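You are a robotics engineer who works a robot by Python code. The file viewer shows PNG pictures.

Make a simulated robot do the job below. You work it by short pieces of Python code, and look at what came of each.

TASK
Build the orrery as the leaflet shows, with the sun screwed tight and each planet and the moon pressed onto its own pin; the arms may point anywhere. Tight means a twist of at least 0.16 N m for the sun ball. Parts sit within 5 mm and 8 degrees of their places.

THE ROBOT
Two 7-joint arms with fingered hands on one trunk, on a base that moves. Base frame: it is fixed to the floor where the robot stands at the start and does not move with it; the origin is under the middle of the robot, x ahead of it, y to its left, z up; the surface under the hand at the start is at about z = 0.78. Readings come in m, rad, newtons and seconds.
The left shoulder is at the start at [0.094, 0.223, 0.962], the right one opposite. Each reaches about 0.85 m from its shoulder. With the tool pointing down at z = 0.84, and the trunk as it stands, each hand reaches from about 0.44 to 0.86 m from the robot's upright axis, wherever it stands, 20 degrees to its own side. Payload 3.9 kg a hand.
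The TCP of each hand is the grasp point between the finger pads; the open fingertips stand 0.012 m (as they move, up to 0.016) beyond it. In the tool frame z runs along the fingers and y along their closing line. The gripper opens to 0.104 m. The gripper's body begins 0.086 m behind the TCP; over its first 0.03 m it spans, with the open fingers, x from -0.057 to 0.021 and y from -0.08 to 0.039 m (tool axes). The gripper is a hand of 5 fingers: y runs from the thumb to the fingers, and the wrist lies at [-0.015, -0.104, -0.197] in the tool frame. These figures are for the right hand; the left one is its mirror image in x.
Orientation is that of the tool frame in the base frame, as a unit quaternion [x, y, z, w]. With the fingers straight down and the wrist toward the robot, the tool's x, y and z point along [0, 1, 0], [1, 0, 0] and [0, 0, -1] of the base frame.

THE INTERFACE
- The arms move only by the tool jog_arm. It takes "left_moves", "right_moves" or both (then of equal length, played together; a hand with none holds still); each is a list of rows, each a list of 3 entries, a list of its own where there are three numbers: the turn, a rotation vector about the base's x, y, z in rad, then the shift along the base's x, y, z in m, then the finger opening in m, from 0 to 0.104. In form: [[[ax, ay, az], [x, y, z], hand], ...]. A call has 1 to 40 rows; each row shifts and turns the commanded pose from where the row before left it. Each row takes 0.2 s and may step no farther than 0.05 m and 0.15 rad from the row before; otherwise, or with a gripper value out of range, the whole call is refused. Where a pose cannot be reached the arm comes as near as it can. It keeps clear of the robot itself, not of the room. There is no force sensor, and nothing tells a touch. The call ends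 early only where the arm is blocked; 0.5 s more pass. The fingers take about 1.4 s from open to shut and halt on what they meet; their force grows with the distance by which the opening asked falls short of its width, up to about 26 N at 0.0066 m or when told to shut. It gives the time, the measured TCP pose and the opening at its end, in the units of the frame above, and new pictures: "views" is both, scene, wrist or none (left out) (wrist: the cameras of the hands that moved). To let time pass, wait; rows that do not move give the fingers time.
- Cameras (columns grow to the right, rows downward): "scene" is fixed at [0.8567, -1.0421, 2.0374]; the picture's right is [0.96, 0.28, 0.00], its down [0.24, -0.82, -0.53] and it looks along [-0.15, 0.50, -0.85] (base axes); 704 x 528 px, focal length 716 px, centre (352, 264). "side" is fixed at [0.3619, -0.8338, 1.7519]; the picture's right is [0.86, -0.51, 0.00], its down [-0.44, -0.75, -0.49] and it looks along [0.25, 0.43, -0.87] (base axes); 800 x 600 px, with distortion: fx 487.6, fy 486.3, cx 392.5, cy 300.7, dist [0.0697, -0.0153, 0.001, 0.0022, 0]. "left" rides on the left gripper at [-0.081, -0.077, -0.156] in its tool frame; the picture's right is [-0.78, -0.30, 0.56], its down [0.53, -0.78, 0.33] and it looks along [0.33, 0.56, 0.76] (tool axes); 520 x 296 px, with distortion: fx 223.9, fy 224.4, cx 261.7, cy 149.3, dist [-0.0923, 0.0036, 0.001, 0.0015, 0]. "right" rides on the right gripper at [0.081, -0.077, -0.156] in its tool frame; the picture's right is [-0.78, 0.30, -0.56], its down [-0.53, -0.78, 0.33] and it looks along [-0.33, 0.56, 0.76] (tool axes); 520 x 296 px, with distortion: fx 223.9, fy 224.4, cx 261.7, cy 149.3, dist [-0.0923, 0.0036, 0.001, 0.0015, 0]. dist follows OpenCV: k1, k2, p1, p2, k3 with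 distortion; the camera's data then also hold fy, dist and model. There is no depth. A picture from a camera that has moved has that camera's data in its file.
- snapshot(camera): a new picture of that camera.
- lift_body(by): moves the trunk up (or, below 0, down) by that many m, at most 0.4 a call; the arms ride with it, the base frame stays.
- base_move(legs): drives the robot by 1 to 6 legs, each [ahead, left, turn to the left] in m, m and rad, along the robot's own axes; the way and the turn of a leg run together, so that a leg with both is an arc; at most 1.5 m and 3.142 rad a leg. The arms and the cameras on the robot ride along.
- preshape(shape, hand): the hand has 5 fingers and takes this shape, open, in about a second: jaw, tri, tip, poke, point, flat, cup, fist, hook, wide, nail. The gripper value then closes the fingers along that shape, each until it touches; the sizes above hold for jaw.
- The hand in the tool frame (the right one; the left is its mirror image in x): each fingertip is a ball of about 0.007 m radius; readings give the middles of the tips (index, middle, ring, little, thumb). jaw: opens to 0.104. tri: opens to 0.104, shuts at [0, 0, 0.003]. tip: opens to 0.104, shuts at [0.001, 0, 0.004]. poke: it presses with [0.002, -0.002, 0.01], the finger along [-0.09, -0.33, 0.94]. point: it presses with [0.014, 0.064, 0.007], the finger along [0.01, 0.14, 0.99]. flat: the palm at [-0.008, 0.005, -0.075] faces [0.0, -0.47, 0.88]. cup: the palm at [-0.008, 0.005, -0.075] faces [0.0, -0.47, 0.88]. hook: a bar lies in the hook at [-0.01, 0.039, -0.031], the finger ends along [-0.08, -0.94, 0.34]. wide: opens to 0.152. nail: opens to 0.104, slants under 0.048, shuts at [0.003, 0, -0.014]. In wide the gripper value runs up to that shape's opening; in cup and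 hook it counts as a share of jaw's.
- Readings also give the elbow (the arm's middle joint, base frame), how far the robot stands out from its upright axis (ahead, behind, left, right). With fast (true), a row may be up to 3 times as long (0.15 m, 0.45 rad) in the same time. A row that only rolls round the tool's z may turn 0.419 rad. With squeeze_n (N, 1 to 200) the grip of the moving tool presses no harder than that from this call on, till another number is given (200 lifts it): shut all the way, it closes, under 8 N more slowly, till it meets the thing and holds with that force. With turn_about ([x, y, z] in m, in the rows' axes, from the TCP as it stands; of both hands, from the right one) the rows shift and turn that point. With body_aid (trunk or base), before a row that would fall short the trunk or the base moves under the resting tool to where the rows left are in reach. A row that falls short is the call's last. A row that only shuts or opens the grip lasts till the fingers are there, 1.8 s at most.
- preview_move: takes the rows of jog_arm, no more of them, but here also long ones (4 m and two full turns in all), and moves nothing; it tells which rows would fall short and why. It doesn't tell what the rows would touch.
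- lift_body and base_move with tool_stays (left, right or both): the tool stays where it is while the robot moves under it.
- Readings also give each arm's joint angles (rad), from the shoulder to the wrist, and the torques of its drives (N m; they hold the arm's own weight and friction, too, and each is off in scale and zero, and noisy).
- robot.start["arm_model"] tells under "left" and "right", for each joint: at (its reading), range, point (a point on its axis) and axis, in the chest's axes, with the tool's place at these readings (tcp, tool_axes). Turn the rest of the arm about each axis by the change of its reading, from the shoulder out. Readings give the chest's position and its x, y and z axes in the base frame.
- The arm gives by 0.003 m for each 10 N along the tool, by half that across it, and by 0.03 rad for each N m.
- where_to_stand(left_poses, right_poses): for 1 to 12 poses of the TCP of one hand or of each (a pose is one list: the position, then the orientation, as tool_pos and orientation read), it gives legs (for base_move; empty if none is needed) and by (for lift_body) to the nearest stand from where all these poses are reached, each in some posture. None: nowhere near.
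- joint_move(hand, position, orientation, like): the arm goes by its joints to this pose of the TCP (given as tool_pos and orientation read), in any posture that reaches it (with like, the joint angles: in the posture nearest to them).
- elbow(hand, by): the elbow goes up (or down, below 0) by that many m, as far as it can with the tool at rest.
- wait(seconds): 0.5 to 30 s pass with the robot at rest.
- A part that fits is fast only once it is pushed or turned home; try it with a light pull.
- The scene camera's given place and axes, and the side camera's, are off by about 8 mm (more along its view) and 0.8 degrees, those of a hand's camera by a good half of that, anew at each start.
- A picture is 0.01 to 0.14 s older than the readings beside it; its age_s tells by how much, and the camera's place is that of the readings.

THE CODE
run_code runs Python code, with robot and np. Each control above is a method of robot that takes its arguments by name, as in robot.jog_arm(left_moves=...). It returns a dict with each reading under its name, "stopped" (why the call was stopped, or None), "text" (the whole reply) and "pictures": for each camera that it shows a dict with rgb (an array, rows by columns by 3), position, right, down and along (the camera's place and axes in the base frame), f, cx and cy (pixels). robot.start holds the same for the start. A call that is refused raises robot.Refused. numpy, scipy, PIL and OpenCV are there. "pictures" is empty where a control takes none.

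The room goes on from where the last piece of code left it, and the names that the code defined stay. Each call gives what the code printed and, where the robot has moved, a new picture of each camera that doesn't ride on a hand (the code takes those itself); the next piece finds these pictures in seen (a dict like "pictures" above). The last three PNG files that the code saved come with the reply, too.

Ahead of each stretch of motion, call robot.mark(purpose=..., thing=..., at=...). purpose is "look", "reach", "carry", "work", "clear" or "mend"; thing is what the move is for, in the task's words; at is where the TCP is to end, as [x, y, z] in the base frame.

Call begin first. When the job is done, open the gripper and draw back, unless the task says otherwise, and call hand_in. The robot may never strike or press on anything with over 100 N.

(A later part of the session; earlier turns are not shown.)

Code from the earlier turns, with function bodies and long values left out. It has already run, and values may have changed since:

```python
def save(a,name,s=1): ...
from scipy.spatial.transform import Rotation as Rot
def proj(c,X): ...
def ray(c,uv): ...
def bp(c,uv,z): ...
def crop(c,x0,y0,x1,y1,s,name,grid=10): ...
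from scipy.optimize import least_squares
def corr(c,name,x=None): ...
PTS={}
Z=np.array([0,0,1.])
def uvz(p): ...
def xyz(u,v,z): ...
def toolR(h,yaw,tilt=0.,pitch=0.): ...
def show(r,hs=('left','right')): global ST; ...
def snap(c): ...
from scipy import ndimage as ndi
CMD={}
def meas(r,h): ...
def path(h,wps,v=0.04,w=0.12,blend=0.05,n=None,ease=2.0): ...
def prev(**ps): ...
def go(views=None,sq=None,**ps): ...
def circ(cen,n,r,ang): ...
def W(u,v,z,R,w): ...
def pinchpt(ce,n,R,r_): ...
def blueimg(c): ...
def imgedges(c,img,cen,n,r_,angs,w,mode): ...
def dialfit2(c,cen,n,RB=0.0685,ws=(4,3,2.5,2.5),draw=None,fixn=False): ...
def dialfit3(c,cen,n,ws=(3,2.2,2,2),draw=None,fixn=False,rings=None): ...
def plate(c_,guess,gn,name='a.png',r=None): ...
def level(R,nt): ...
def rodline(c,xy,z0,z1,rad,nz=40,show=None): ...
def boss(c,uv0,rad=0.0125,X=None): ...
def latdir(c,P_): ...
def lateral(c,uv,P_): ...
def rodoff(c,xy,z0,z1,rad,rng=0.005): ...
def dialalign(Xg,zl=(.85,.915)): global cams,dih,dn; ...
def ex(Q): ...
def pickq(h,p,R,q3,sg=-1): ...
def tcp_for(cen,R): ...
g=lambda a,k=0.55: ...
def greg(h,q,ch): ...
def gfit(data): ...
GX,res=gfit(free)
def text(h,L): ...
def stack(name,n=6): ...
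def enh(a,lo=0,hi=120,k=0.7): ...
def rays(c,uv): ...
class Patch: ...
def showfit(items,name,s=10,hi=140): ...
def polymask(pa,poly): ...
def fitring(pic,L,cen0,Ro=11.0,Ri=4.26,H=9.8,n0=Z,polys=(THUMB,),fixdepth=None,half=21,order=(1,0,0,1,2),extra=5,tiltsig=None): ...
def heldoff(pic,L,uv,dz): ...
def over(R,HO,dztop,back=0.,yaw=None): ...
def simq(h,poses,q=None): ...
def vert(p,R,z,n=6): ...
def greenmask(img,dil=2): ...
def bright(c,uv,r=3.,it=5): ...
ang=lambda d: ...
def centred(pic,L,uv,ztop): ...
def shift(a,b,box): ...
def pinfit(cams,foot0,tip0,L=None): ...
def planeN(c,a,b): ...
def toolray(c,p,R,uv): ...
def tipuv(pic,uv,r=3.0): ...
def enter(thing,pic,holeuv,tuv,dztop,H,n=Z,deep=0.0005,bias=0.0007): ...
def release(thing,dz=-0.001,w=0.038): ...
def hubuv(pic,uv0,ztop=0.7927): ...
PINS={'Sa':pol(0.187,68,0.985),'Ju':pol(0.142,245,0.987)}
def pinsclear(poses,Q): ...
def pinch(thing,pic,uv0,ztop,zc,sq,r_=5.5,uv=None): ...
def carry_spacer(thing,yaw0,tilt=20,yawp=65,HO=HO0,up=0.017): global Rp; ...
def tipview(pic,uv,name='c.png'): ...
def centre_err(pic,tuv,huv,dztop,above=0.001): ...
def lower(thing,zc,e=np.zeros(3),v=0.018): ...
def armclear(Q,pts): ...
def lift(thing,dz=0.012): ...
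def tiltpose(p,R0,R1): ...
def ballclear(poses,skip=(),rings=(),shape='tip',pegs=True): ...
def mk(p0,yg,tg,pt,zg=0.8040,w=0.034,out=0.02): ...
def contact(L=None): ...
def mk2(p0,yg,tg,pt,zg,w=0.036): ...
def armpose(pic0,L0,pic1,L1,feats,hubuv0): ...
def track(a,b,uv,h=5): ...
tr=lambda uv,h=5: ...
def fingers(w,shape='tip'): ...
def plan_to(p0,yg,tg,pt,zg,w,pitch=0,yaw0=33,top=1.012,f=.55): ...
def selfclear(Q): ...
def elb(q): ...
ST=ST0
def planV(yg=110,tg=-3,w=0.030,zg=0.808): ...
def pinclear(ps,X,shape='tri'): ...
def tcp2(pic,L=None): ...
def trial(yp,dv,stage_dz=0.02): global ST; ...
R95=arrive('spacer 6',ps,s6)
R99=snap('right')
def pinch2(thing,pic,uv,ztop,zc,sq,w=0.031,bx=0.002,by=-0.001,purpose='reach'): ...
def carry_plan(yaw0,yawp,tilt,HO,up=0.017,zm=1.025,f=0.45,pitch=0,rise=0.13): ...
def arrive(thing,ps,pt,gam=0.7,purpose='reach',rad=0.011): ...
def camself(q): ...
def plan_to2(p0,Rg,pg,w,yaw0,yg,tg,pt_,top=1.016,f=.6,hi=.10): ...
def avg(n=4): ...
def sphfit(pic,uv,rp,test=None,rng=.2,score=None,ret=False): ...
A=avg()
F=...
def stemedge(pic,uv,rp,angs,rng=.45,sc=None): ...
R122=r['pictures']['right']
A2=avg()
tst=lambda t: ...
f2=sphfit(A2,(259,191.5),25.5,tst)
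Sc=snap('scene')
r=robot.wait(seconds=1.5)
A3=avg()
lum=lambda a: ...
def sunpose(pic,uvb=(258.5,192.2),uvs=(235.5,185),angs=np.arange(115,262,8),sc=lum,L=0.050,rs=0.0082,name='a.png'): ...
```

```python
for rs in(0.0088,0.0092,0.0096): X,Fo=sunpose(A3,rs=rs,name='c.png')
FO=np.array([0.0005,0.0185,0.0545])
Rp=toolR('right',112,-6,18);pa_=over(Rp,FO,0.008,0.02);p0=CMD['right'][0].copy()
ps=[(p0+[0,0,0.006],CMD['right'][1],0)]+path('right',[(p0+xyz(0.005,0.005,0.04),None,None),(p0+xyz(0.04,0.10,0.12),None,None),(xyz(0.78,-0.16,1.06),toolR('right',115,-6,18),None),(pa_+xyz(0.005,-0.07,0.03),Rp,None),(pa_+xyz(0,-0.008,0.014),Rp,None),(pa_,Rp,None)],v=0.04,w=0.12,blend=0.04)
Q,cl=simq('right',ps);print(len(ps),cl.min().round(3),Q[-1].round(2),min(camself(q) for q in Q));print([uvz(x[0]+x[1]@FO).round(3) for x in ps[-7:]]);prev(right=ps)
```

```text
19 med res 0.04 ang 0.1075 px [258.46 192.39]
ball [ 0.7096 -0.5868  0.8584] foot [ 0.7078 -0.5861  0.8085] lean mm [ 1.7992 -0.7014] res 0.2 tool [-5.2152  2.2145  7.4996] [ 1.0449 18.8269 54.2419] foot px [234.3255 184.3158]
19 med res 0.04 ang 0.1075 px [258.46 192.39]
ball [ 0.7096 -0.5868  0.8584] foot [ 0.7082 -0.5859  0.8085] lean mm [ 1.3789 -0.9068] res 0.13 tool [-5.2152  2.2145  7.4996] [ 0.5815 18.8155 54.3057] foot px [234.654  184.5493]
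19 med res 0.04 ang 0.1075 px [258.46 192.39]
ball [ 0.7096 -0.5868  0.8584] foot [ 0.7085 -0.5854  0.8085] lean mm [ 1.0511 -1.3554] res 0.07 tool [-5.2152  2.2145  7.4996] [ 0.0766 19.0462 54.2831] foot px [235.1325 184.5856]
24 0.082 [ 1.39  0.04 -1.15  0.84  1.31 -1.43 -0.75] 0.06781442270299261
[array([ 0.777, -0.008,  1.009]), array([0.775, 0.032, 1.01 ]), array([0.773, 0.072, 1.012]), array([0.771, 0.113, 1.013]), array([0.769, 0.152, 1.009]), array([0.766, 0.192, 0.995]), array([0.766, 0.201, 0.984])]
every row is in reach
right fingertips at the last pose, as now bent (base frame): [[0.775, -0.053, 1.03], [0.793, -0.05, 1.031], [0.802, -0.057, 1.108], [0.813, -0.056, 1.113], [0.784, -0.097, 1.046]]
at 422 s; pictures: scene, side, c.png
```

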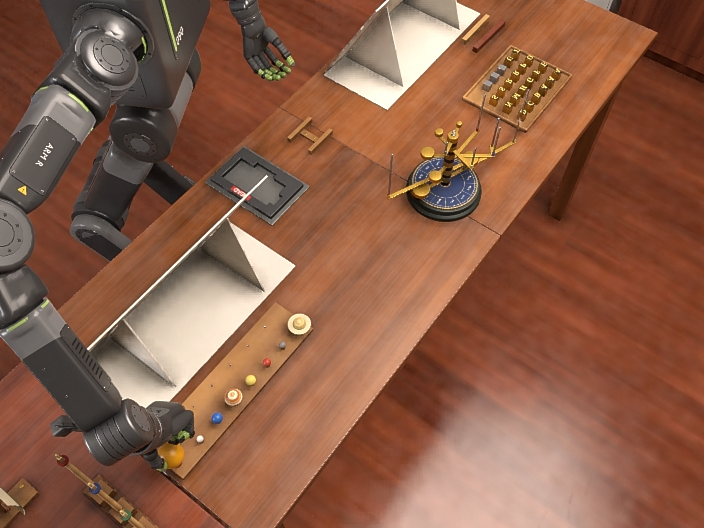

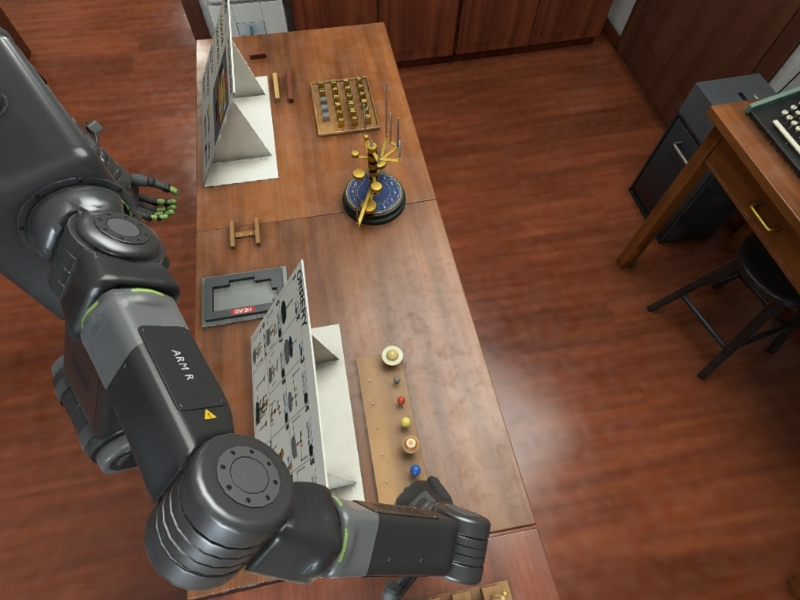

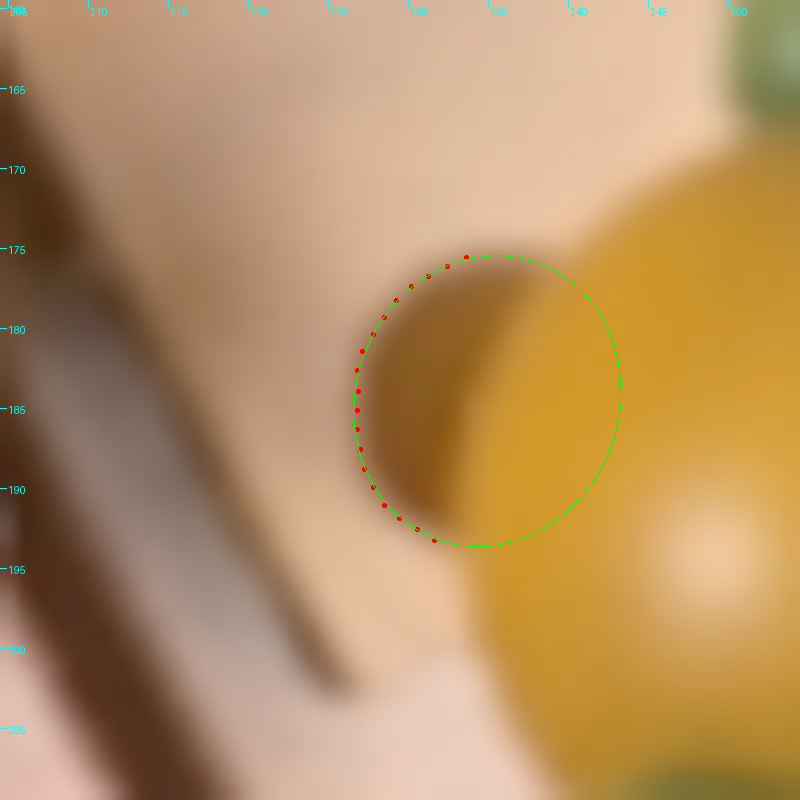

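```python
FO=np.array([0.0,0.019,0.0548])
Rp=toolR('right',108,-6,18);pa_=over(Rp,FO,0.008,0.02)
def cp(ym,z1,u1):
    return [(p0+[0,0,0.006],CMD['right'][1],0)]+path('right',[(p0+xyz(0.005,0.01,0.035),None,None),(xyz(0.74,-0.42,z1),toolR('right',(120+ym)/2,-6,18),None),(xyz(u1,-0.16,z1+0.05),toolR('right',ym,-6,18),None),(xyz(0.775,0.03,1.06),toolR('right',(ym+108)/2,-6,18),None),(pa_+xyz(0,-0.03,0.024),Rp,None),(pa_,Rp,None)],v=0.04,w=0.12,blend=0.05)
for ym,z1,u1 in((112,.94,.77),(100,.94,.77),(90,.94,.77),(100,.93,.74)):
    ps=cp(ym,z1,u1);Q,cl=simq('right',ps);print(ym,z1,u1,len(ps),cl.min().round(3),Q[-1].round(2),min(camself(q) for q in Q).round(3),Q[:,4].max().round(2))
ps=cp(100,.94,.77);print([uvz(x[0]+x[1]@FO).round(3) for x in ps[-9:]])
```

```text
112 0.94 0.77 24 0.06 [ 1.41  0.06 -1.22  0.87  1.34 -1.4  -0.66] 0.084 2.41
100 0.94 0.77 24 0.057 [ 1.41  0.06 -1.2   0.87  1.33 -1.41 -0.66] 0.091 2.41
90 0.94 0.77 24 0.055 [ 1.4   0.06 -1.18  0.87  1.31 -1.41 -0.67] 0.092 2.41
100 0.93 0.74 24 0.056 [ 1.41  0.06 -1.2   0.87  1.33 -1.4  -0.66] 0.092 2.41
[array([ 0.778, -0.074,  0.963]), array([ 0.779, -0.038,  0.977]), array([ 0.78 , -0.001,  0.99 ]), array([0.779, 0.036, 0.999]), array([0.776, 0.073, 1.004]), array([0.772, 0.112, 1.006]), array([0.768, 0.157, 1.005]), array([0.766, 0.185, 0.996]), array([0.766, 0.2  , 0.984])]
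at 422 s; pictures: none, as the robot has not moved
```

```python
ps=cp(108,.94,.77)
robot.mark(purpose='carry',thing='sun ball',at=pa_.tolist())
r=go(right=ps,views='wrist');A4=avg();L4_=dict(ST);c=corr(A4,'right');print(proj(c,[PTS['ptop']]),ST['right_fingertips'])
crop(enh(A4['rgb'].astype(float),0,230),190,150,290,230,10,'b.png')
X,Fo=sunpose(A4,rs=0.0096)
Sc=np.mean([snap('scene')['rgb'].astype(float) for _ in range(3)],0);Sd=np.mean([snap('side')['rgb'].astype(float) for _ in range(3)],0)
save(np.hstack([np.array(crop(enh(Sc,0,220),430,95,490,160,10,None)),np.array(crop(enh(Sd,0,220),345,100,405,165,10,None))]),'c.png')
```

```text
right meas-cmd uvz [ 1.4601  1.0465 -0.0715] mm [-0.0003  0.0017 -0.001 ]
clock 428.0 stopped None
right uvz [0.762  0.1978 1.0418] w 0.0317 q [ 1.41  0.08 -1.21  0.9   1.34 -1.41 -0.64] el [ 0.6558 -0.1213  1.219 ] clr 0.125
["right joints allow a turn about the tool's z of: [2.443, -0.349]"]
[[216.7854 174.0715]] [[0.0089, 0.0229, 0.004], [-0.0085, 0.0249, 0.0037], [-0.0256, -0.0034, -0.065], [-0.0369, -0.0061, -0.0702], [0.0001, -0.0236, 0.0031]]
19 med res 0.11 ang 0.1073 px [258.41 192.71]
ball [0.7676 0.1981 1.0339] foot [0.767  0.1999 0.9839] lean mm [ 0.6282 -1.8861] res 0.05 tool [-5.3731  1.7615  7.6378] [-0.2188 18.9976 54.2891] foot px [235.4174 184.4176]
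at 428 s; pictures: scene, side, b.png, a.png, c.png
```

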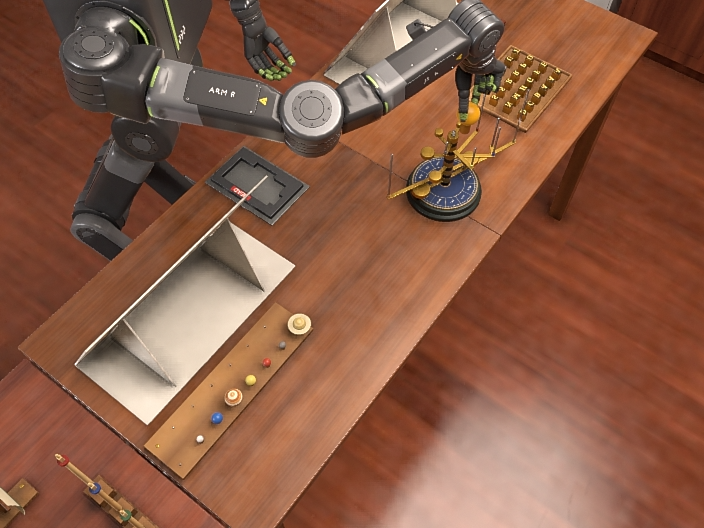

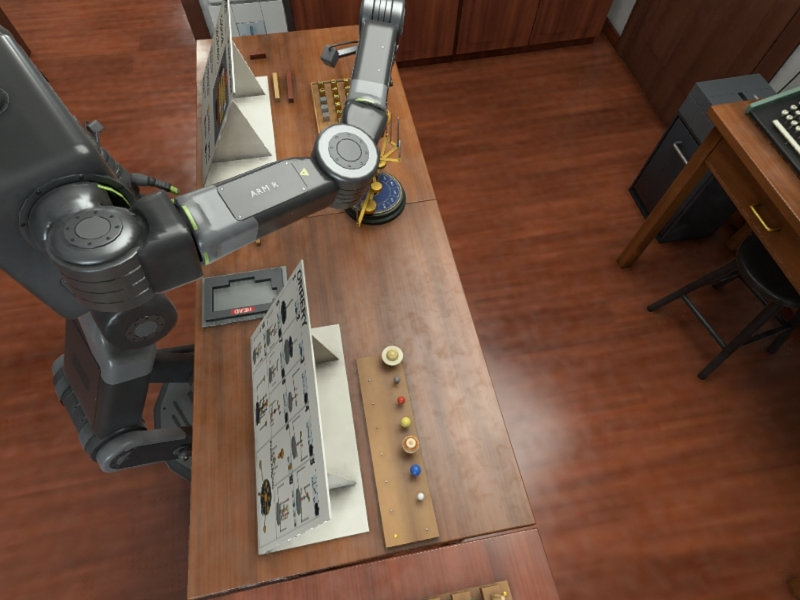

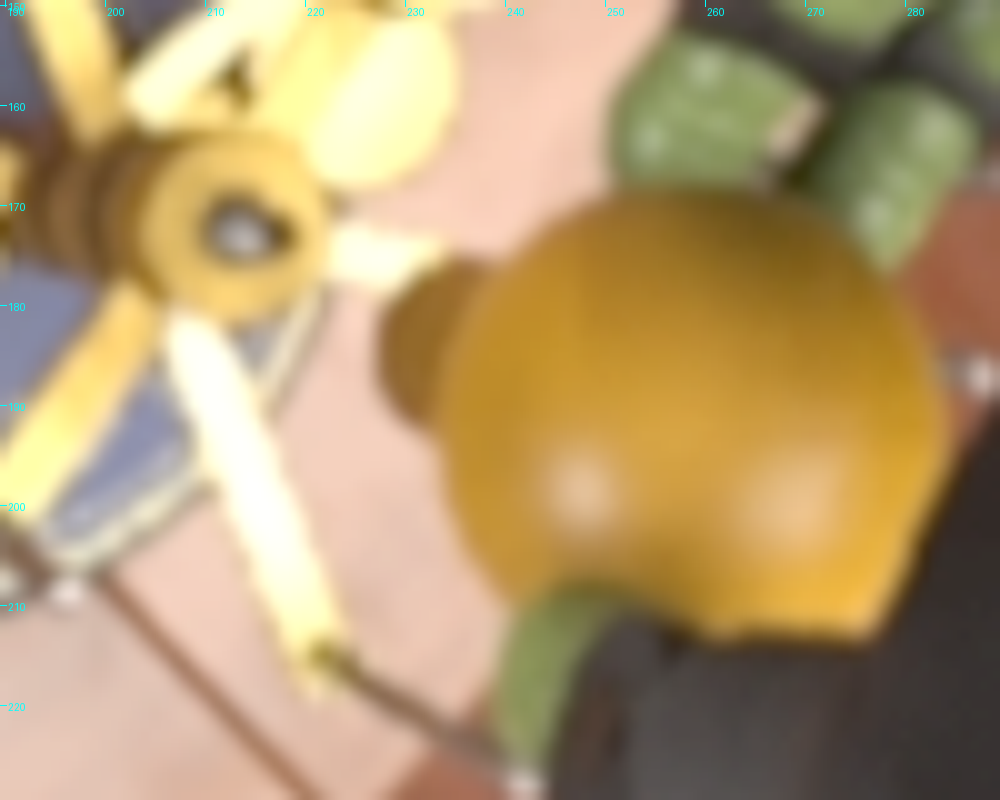

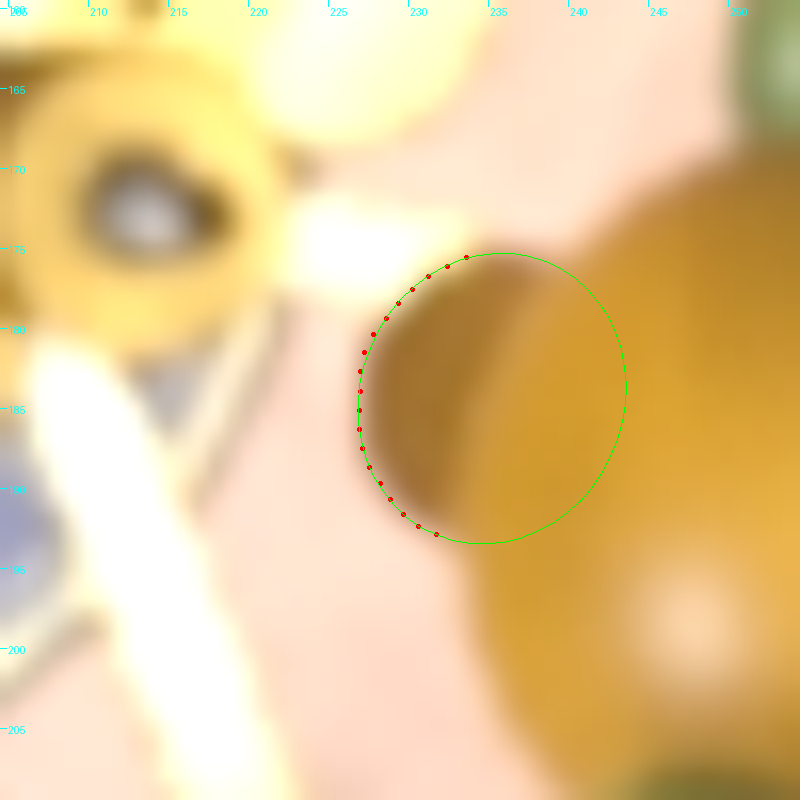

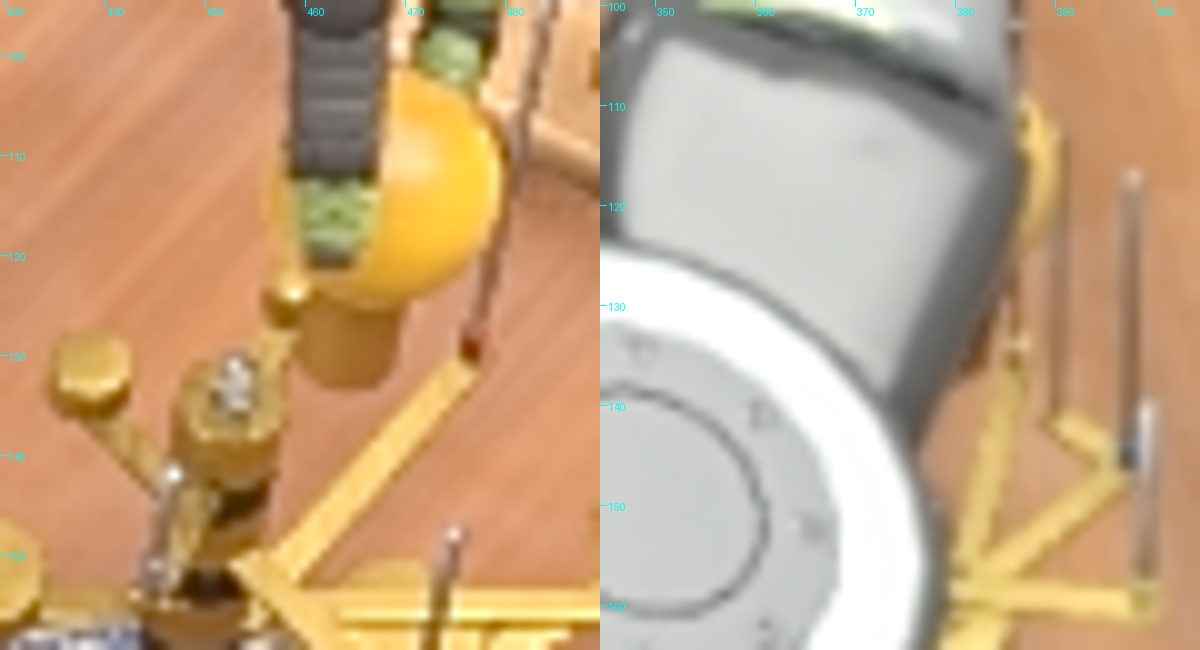

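```python
cs=corr(snap('scene'),'scene')
T=bp(c,(217.0,173.0),0.9762);Hc=bp(c,(212.9,172.1),0.9628);print(uvz(T),uvz(Hc))
hub_uv,it=hubuv(A4,(212.9,172.1),0.9628);print(hub_uv)
Tm=np.r_[(T[:2]+Hc[:2])/2,0.9762]
print(proj(cs,[Tm,np.r_[Tm[:2],0.9628],Fo,X]))
from PIL import ImageDraw
im=crop(enh(Sc,0,220),440,100,485,145,20,None,grid=5);dr=ImageDraw.Draw(im);off=np.array([0.,0.])
def draw(P_,col): dr.line([tuple((q_+off-[439.5,99.5])*20) for q_ in proj(cs,P_)],fill=col)
th=np.linspace(0,6.3,60);dv=(X-cs['position']);dv/=np.linalg.norm(dv)
draw(circ(Fo,Z,0.0096,th),(0,255,0));draw(circ(X,dv,0.021,th),(0,255,0));draw(circ(np.r_[Tm[:2],0.9628],Z,0.011,th),(255,0,0));draw(circ(Tm,Z,0.0025,th),(255,0,0));draw(circ(np.r_[Tm[:2],0.9478],Z,0.011,th[25:]),(255,0,0))
im.save('a.png')
```

```text
[0.7463 0.1944 0.9762] [0.7462 0.1945 0.9628]
top [0.7466 0.1946 0.9629] tool [23.68 25.35 72.57] tilt deg uv [0. 0.] n tool [-0.103 -0.307 -0.946] px [213.19 172.35] rms 22.92
[213.1853 172.3511]
[[454.1553 129.6928]
 [453.3175 134.3382]
 [465.2259 130.1341]
 [468.6009 112.7393]]
at 428 s; pictures: a.png
```

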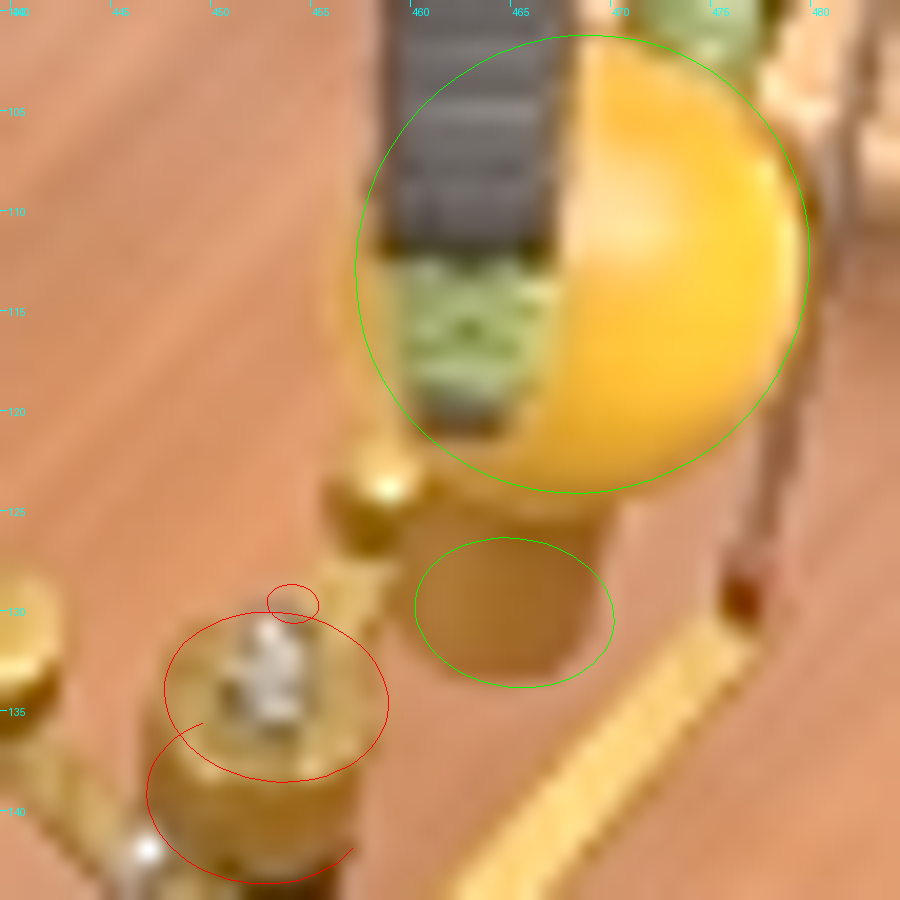

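```python
PTS['ptop']=Tm.copy();PINS['post']=PTS['ptop']
pc0,Rc0,_=CMD['right'];FOc=(Fo-tcp2(A4)[1])@meas(ST,'right')[1]
n=(X-Fo)/np.linalg.norm(X-Fo);dR=Rot.from_rotvec(np.cross(n,Z)).as_matrix();Rs=dR@Rc0
Fc=pc0+Rc0@FOc   # the foot in commanded coordinates
step=(Tm-Fo)*[1,1,0];print(uvz(step)*1000,FOc*1000)
ps=[]
for k,dz in((.4,0),(.8,-.0005),(1,-.002),(1,-.0055)):
    Rk=Rot.from_rotvec(k*np.cross(n,Z)).as_matrix()@Rc0;ps.append((Fc+k*step+[0,0,dz]-Rk@FOc,Rk,0.))
robot.mark(purpose='carry',thing='sun ball',at=ps[-1][0].tolist())
r=go(right=ps,views='wrist');contact()
def sunlook(name='b.png',sc=lum):
    A=avg();X,Fo=sunpose(A,rs=0.0096,sc=sc,name='c.png');Sc=np.mean([snap('scene')['rgb'].astype(float) for _ in range(3)],0)
    im=crop(enh(Sc,0,220),432,100,477,150,16,None,grid=5);dr=ImageDraw.Draw(im)
    def draw(P_,col): dr.line([tuple((q_+[-1.0,0.05]-[431.5,99.5])*16) for q_ in proj(cs,P_)],fill=col)
    dv=(X-cs['position']);dv/=np.linalg.norm(dv)
    draw(circ(Fo,Z,0.0096,th),(0,255,0));draw(circ(X,dv,0.021,th),(0,255,0));draw(circ(np.r_[PTS['ptop'][:2],0.9628],Z,0.011,th),(255,0,0))
    im2=crop(enh(A['rgb'].astype(float),0,230),200,160,250,210,16,None,grid=5);save(np.hstack([np.array(im),np.array(im2)]),name);return A,X,Fo,Sc
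A5,X5,Fo5,Sc5=sunlook();print(proj(corr(A5,'right'),[np.r_[Tm[:2],0.9628]]))
```

```text
[-20.7332  -5.4862  -0.    ] [-0.2188 18.9976 54.2891]
right meas-cmd uvz [1.0606 0.6675 0.0241] mm [ 0.0024  0.0042 -0.0033]
clock 429.1 stopped None
right uvz [0.7402 0.1941 1.0364] w 0.0316 q [ 1.39  0.09 -1.23  1.    1.31 -1.43 -0.55] el [ 0.657  -0.125   1.2141] clr 0.121
["right joints allow a turn about the tool's z of: [2.443, -0.524]"]
F uvz [-0.6  0.5 -0.1] M [ 0.03  0.06 -0.11]
Fz only -0.0 at offset [ 81.641 -57.679  -0.   ] res [-0.15  0.17  0.52 -0.19  0.03 -0.02 -0.21]
19 med res 0.1 ang 0.107 px [258.37 192.45]
ball [0.7444 0.196  1.0286] foot [0.7442 0.1962 0.9786] lean mm [ 0.1316 -0.2086] res 0.1 tool [-5.6037  2.4034  7.2021] [-0.4674 19.7093 53.8296] foot px [235.3348 184.1505]
[[229.697  184.5658]]
at 429 s; pictures: scene, side, c.png, b.png
```

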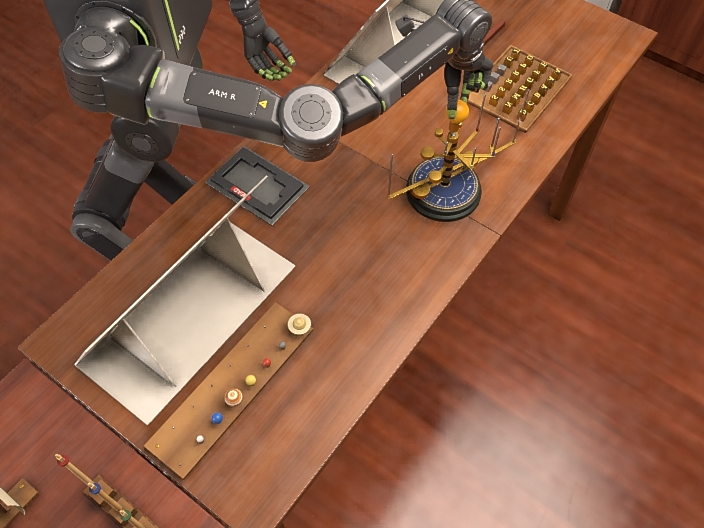

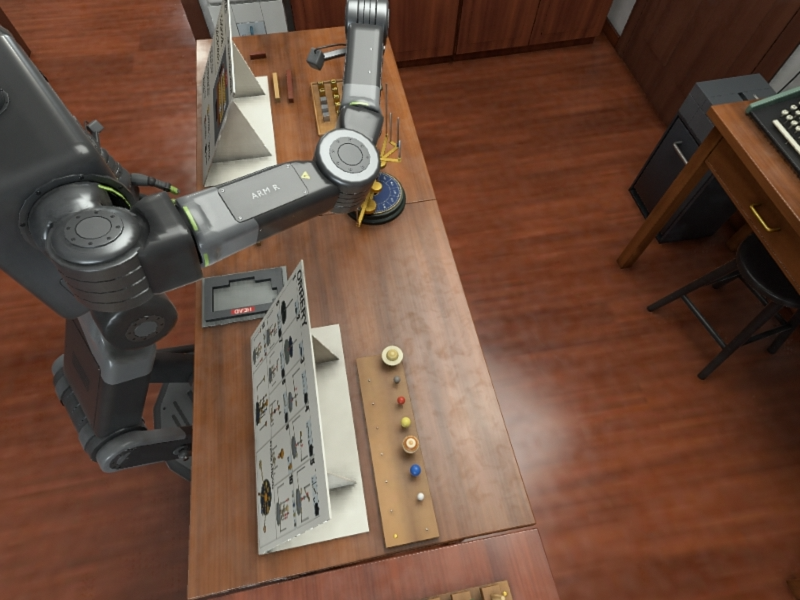

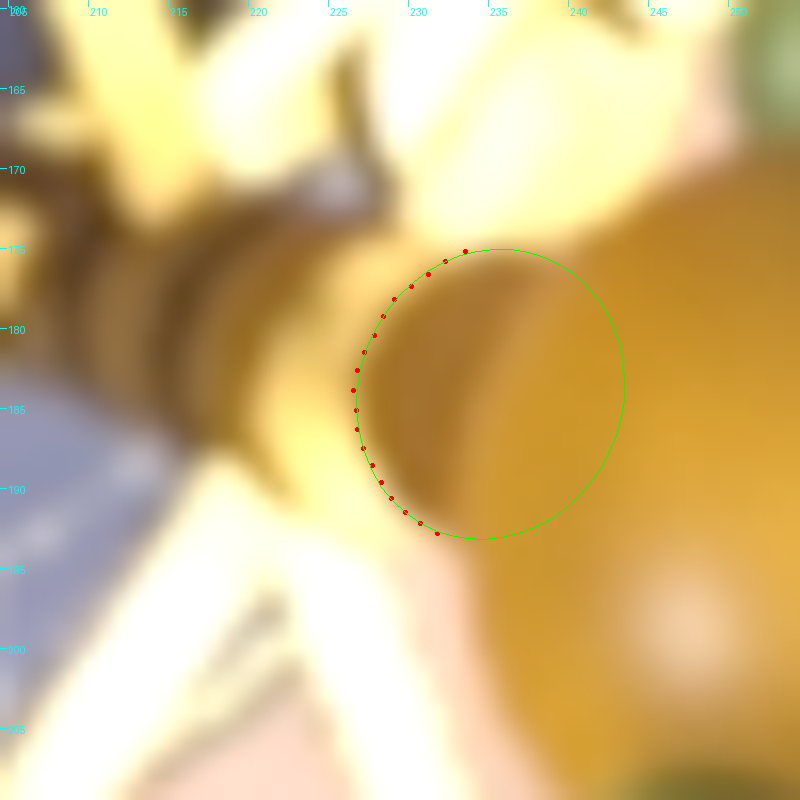

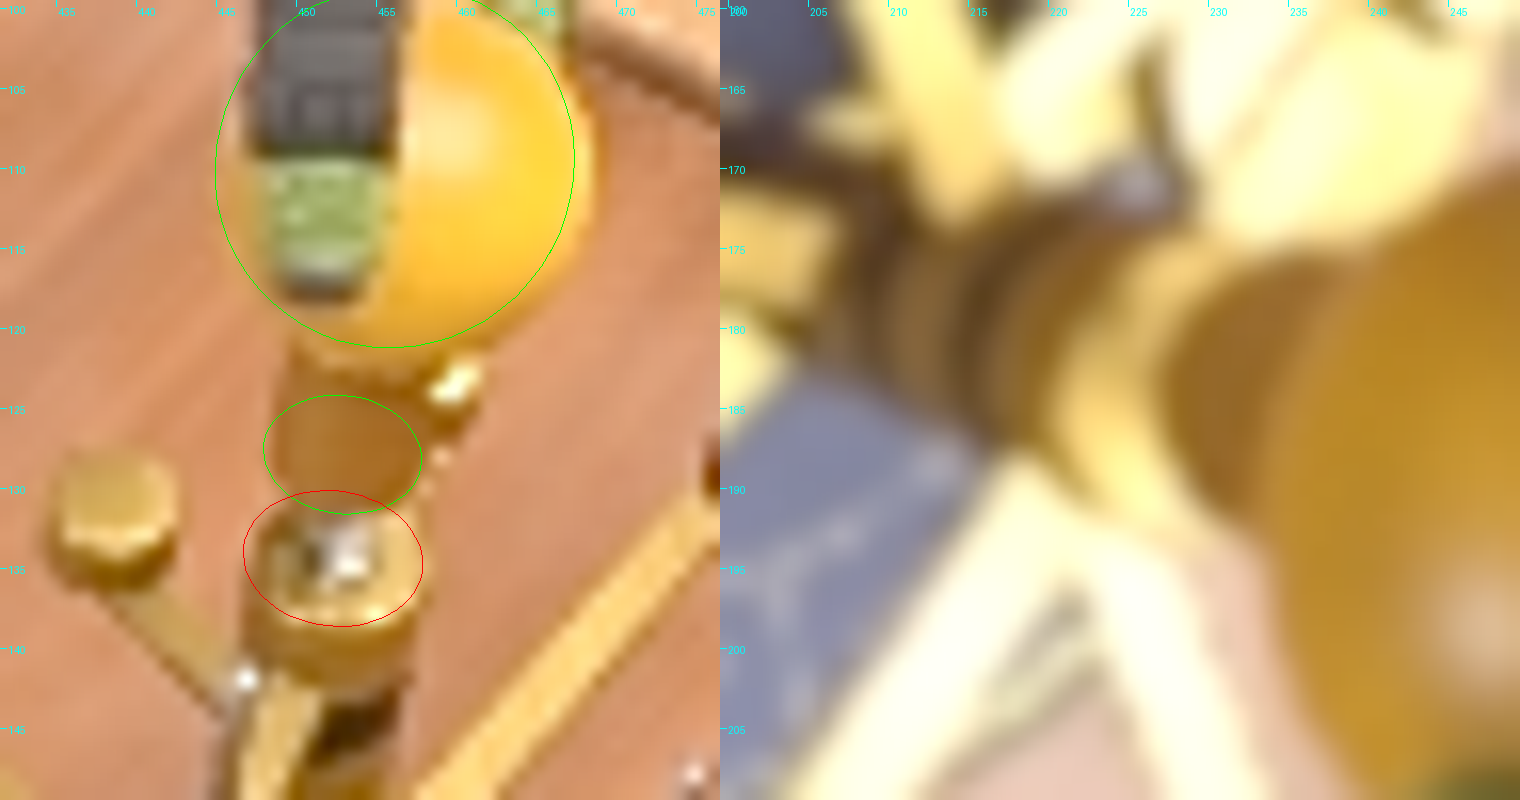

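```python
def stackfit(pic,cen0,zs=((0.9628,1),(0.9378,1),(0.9128,1)),name=None):
    """centre of the top hub from its left rim (bright top against darker side)"""
    c=corr(pic,'right');cen=np.r_[cen0[:2],0.9628];a=ndi.gaussian_filter(pic['rgb'].astype(float).mean(2),.5)
    xh=(c['position']-cen)*[1,1,0];xh/=np.linalg.norm(xh);yh=np.cross(Z,xh)
    for it in range(3):
        pts=[]
        for t in np.radians(np.arange(-75,40,5)):
            d=np.cos(t)*xh+np.sin(t)*yh;rr=np.linspace(0.008,0.014,61);uv=proj(c,cen+rr[:,None]*d);v=ndi.map_coordinates(a,uv.T[::-1],order=3);i=np.argmin(np.gradient(v));pts.append(cen+rr[i]*d)
        pts=np.array(pts);s_=least_squares(lambda x:(np.linalg.norm(pts[:,:2]-x,axis=1)-0.011)*1000,cen[:2],loss='cauchy',f_scale=.2,x_scale=1e-3);cen[:2]=s_.x
    print('hub',uvz(cen),'px',proj(c,cen)[0],'res',np.median(np.abs(s_.fun)).round(2));return cen,proj(c,pts)
h4,e4=stackfit(A4,Tm);h5,e5=stackfit(A5,Tm)
ims=[]
for pic,e,x0,y0 in((A4,e4,195,155),(A5,e5,212,167)):
    im=crop(enh(pic['rgb'].astype(float),0,255),x0,y0,x0+35,y0+35,20,None,grid=5);dr=ImageDraw.Draw(im)
    for q_ in e: dr.ellipse([(q_[0]-x0+.5)*20-2,(q_[1]-y0+.5)*20-2,(q_[0]-x0+.5)*20+2,(q_[1]-y0+.5)*20+2],fill=(255,0,0))
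    ims.append(np.array(im))
save(np.hstack(ims),'a.png');print('foot-post',uvz((Fo5-h5)+(h4-Tm))*1000)
```

```text
hub [0.7475 0.1943 0.9628] px [213.465  173.0463] res 0.12
hub [0.7463 0.1951 0.9628] px [230.1716 184.2064] res 0.12
foot-post [-0.9107  0.9234  2.3799]
at 429 s; pictures: a.png
```

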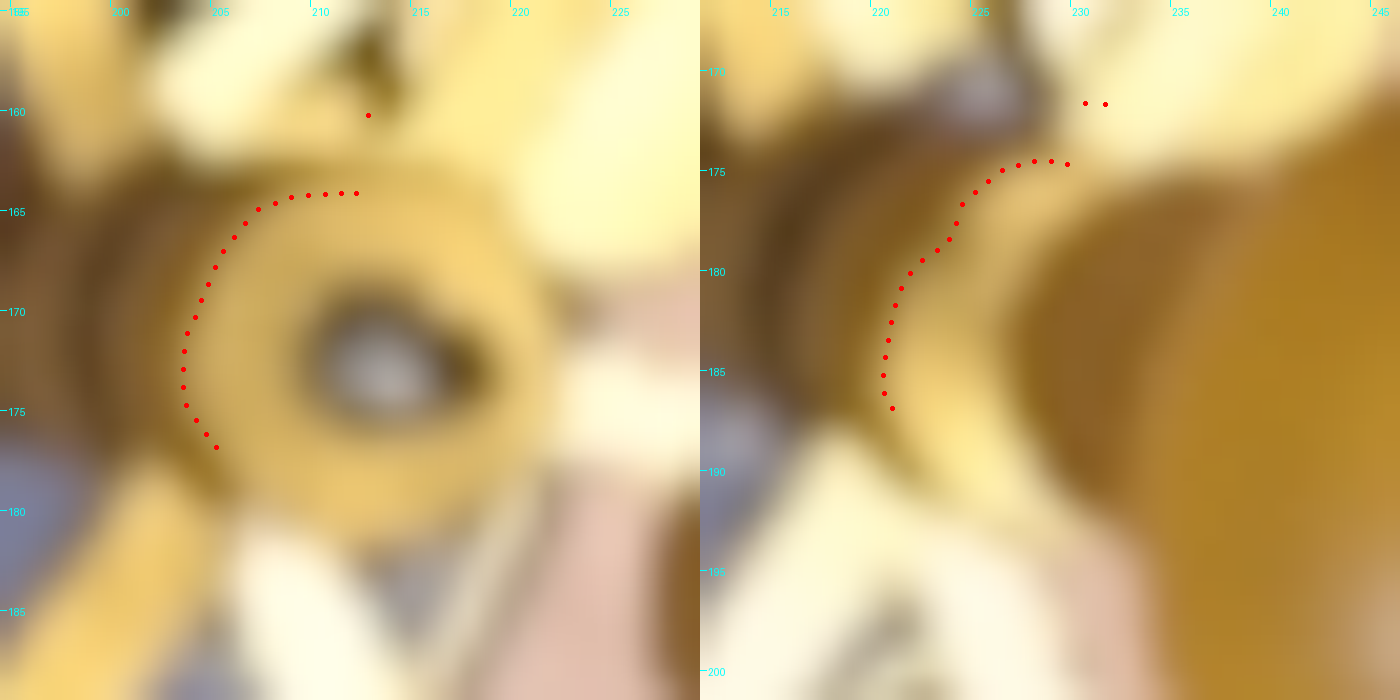

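```python
p0,Rs,_=CMD['right'];p1=p0+xyz(0.0011,-0.0013,0)
ps=[(p1,Rs,0.),(p1+[0,0,-.001],Rs,0.),(p1+[0,0,-.003],Rs,0.),(p1+[0,0,-.005],Rs,0.)]
robot.mark(purpose='carry',thing='sun ball',at=ps[-1][0].tolist())
r=go(right=ps,views='wrist');contact();A6,X6,Fo6,Sc6=sunlook();h6,e6=stackfit(A6,Tm);print('foot-post',uvz((Fo6-h6)+(h4-Tm))*1000,uvz(tcp2(A6)[0]))
```

```text
right meas-cmd uvz [ 0.0633  1.6856 -1.3759] mm [ 0.0024  0.0042 -0.0033]
clock 430.2 stopped None
right uvz [0.7403 0.1938 1.03  ] w 0.0316 q [ 1.38  0.09 -1.23  1.    1.3  -1.43 -0.56] el [ 0.6554 -0.1292  1.2098] clr 0.118
["right joints allow a turn about the tool's z of: [2.443, -0.524]"]
F uvz [ 0.   0.9 -0. ] M [-0.04  0.15 -0.11]
Fz only 0.0 at offset [-4.936  3.999  0.   ] res [-0.3   0.34  0.43  0.3   0.03 -0.03 -0.18]
19 med res 0.11 ang 0.1073 px [258.58 192.77]
ball [0.747  0.1944 1.0229] foot [0.7477 0.1947 0.9729] lean mm [-0.7025 -0.269 ] res 0.21 tool [-5.9378  1.9512  7.2495] [-1.6096 19.0953 54.0186] foot px [236.0201 184.8913]
hub [0.7487 0.1939 0.9628] px [232.3499 184.723 ] res 0.31
foot-post [ 0.2112  0.6598 -3.2709] [0.7404 0.1934 1.0299]
at 430 s; pictures: scene, side, c.png, b.png
```

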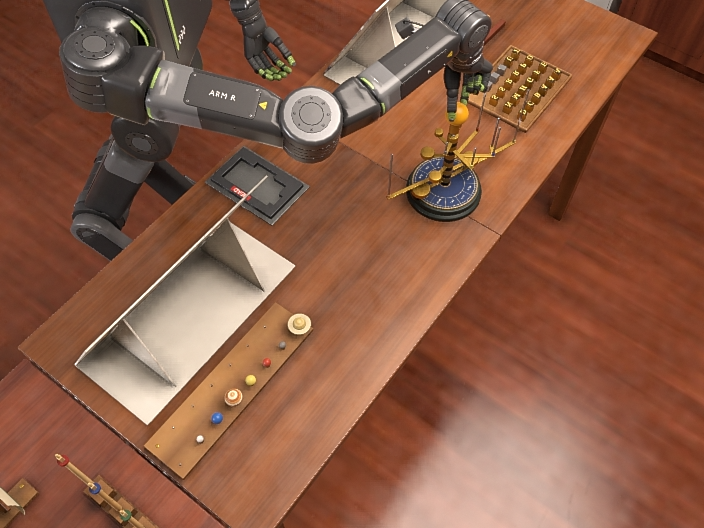

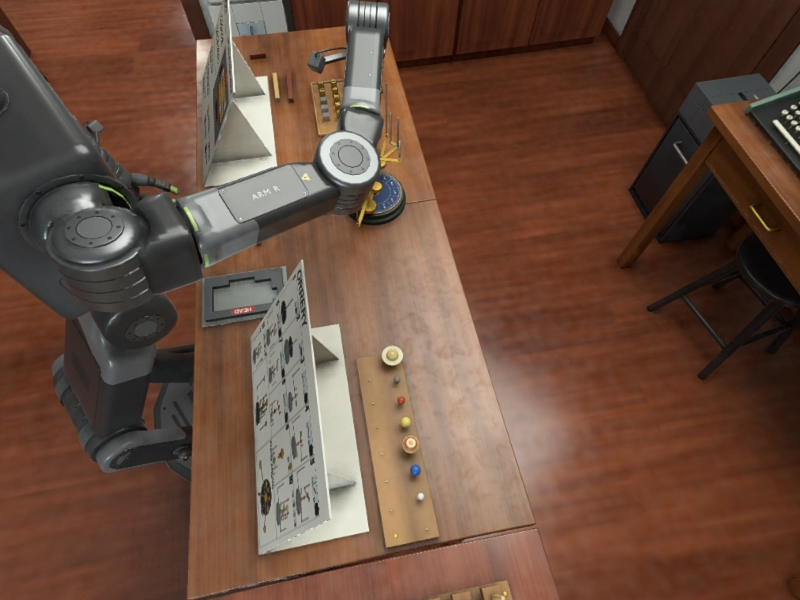

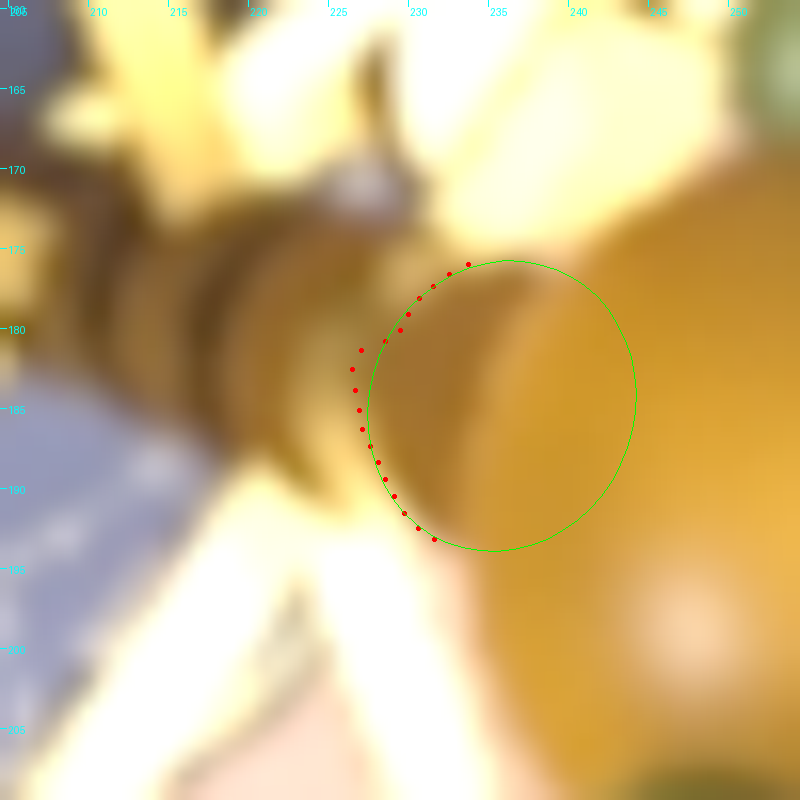

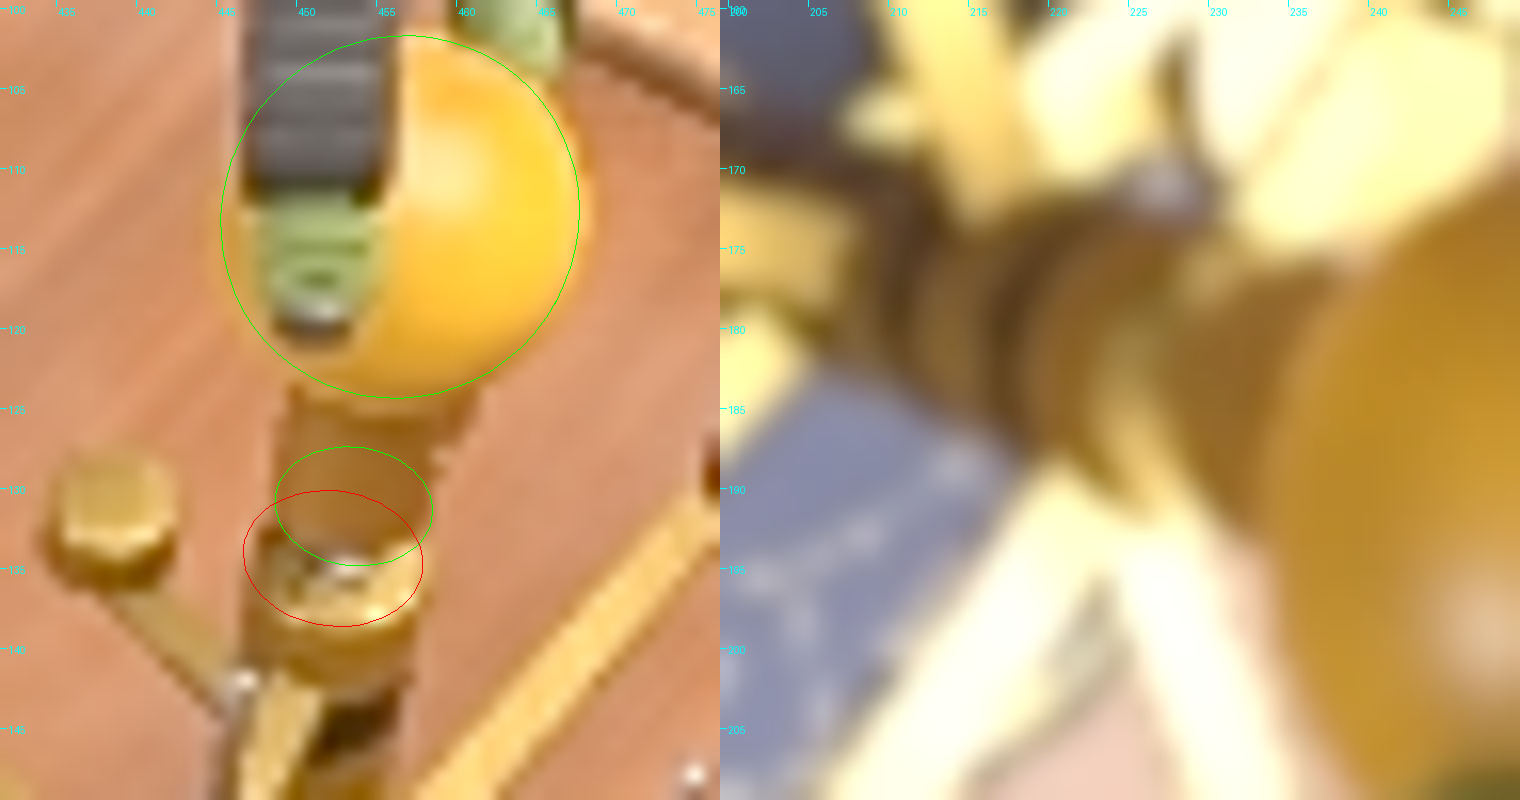

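```python
def force(L=None,ref=None):
    L=L or ST;d=text('right',L)-(res[-1] if ref is None else text('right',ref));return d
L6=dict(ST);p0=CMD['right'][0].copy()
r=go(right=[(p0+[0,0,-.002],Rs,0.),(p0+[0,0,-.0035],Rs,0.)],views='wrist');contact();print(force(ref=L6).round(2));A7,X7,Fo7,Sc7=sunlook();print(uvz(tcp2(A7)[0]))
```

```text
right meas-cmd uvz [ 0.5849  1.1307 -1.0759] mm [ 0.0028  0.0026 -0.0009]
clock 431.1 stopped None
right uvz [0.7408 0.1932 1.0268] w 0.0314 q [ 1.38  0.1  -1.24  1.01  1.3  -1.42 -0.56] el [ 0.6595 -0.1284  1.2124] clr 0.116
["right joints allow a turn about the tool's z of: [2.443, -0.524]"]
F uvz [-0.6  1.7 -0.4] M [-0.07  0.07 -0.1 ]
Fz only -0.2 at offset [ 1.575 -1.855 -0.   ] res [-0.24  0.99  0.66 -0.    0.02 -0.02 -0.17]
[ 0.15  0.66  0.16 -0.31 -0.08 -0.1   0.  ]
19 med res 0.12 ang 0.1076 px [258.37 192.63]
ball [0.7454 0.1937 1.0187] foot [0.747  0.1943 0.9687] lean mm [-1.5361 -0.592 ] res 0.18 tool [-5.0659  2.0901  7.6399] [-1.5474 19.3028 54.4517] foot px [236.5866 185.2555]
[0.7402 0.1929 1.0264]
at 431 s; pictures: scene, side, c.png, b.png
```

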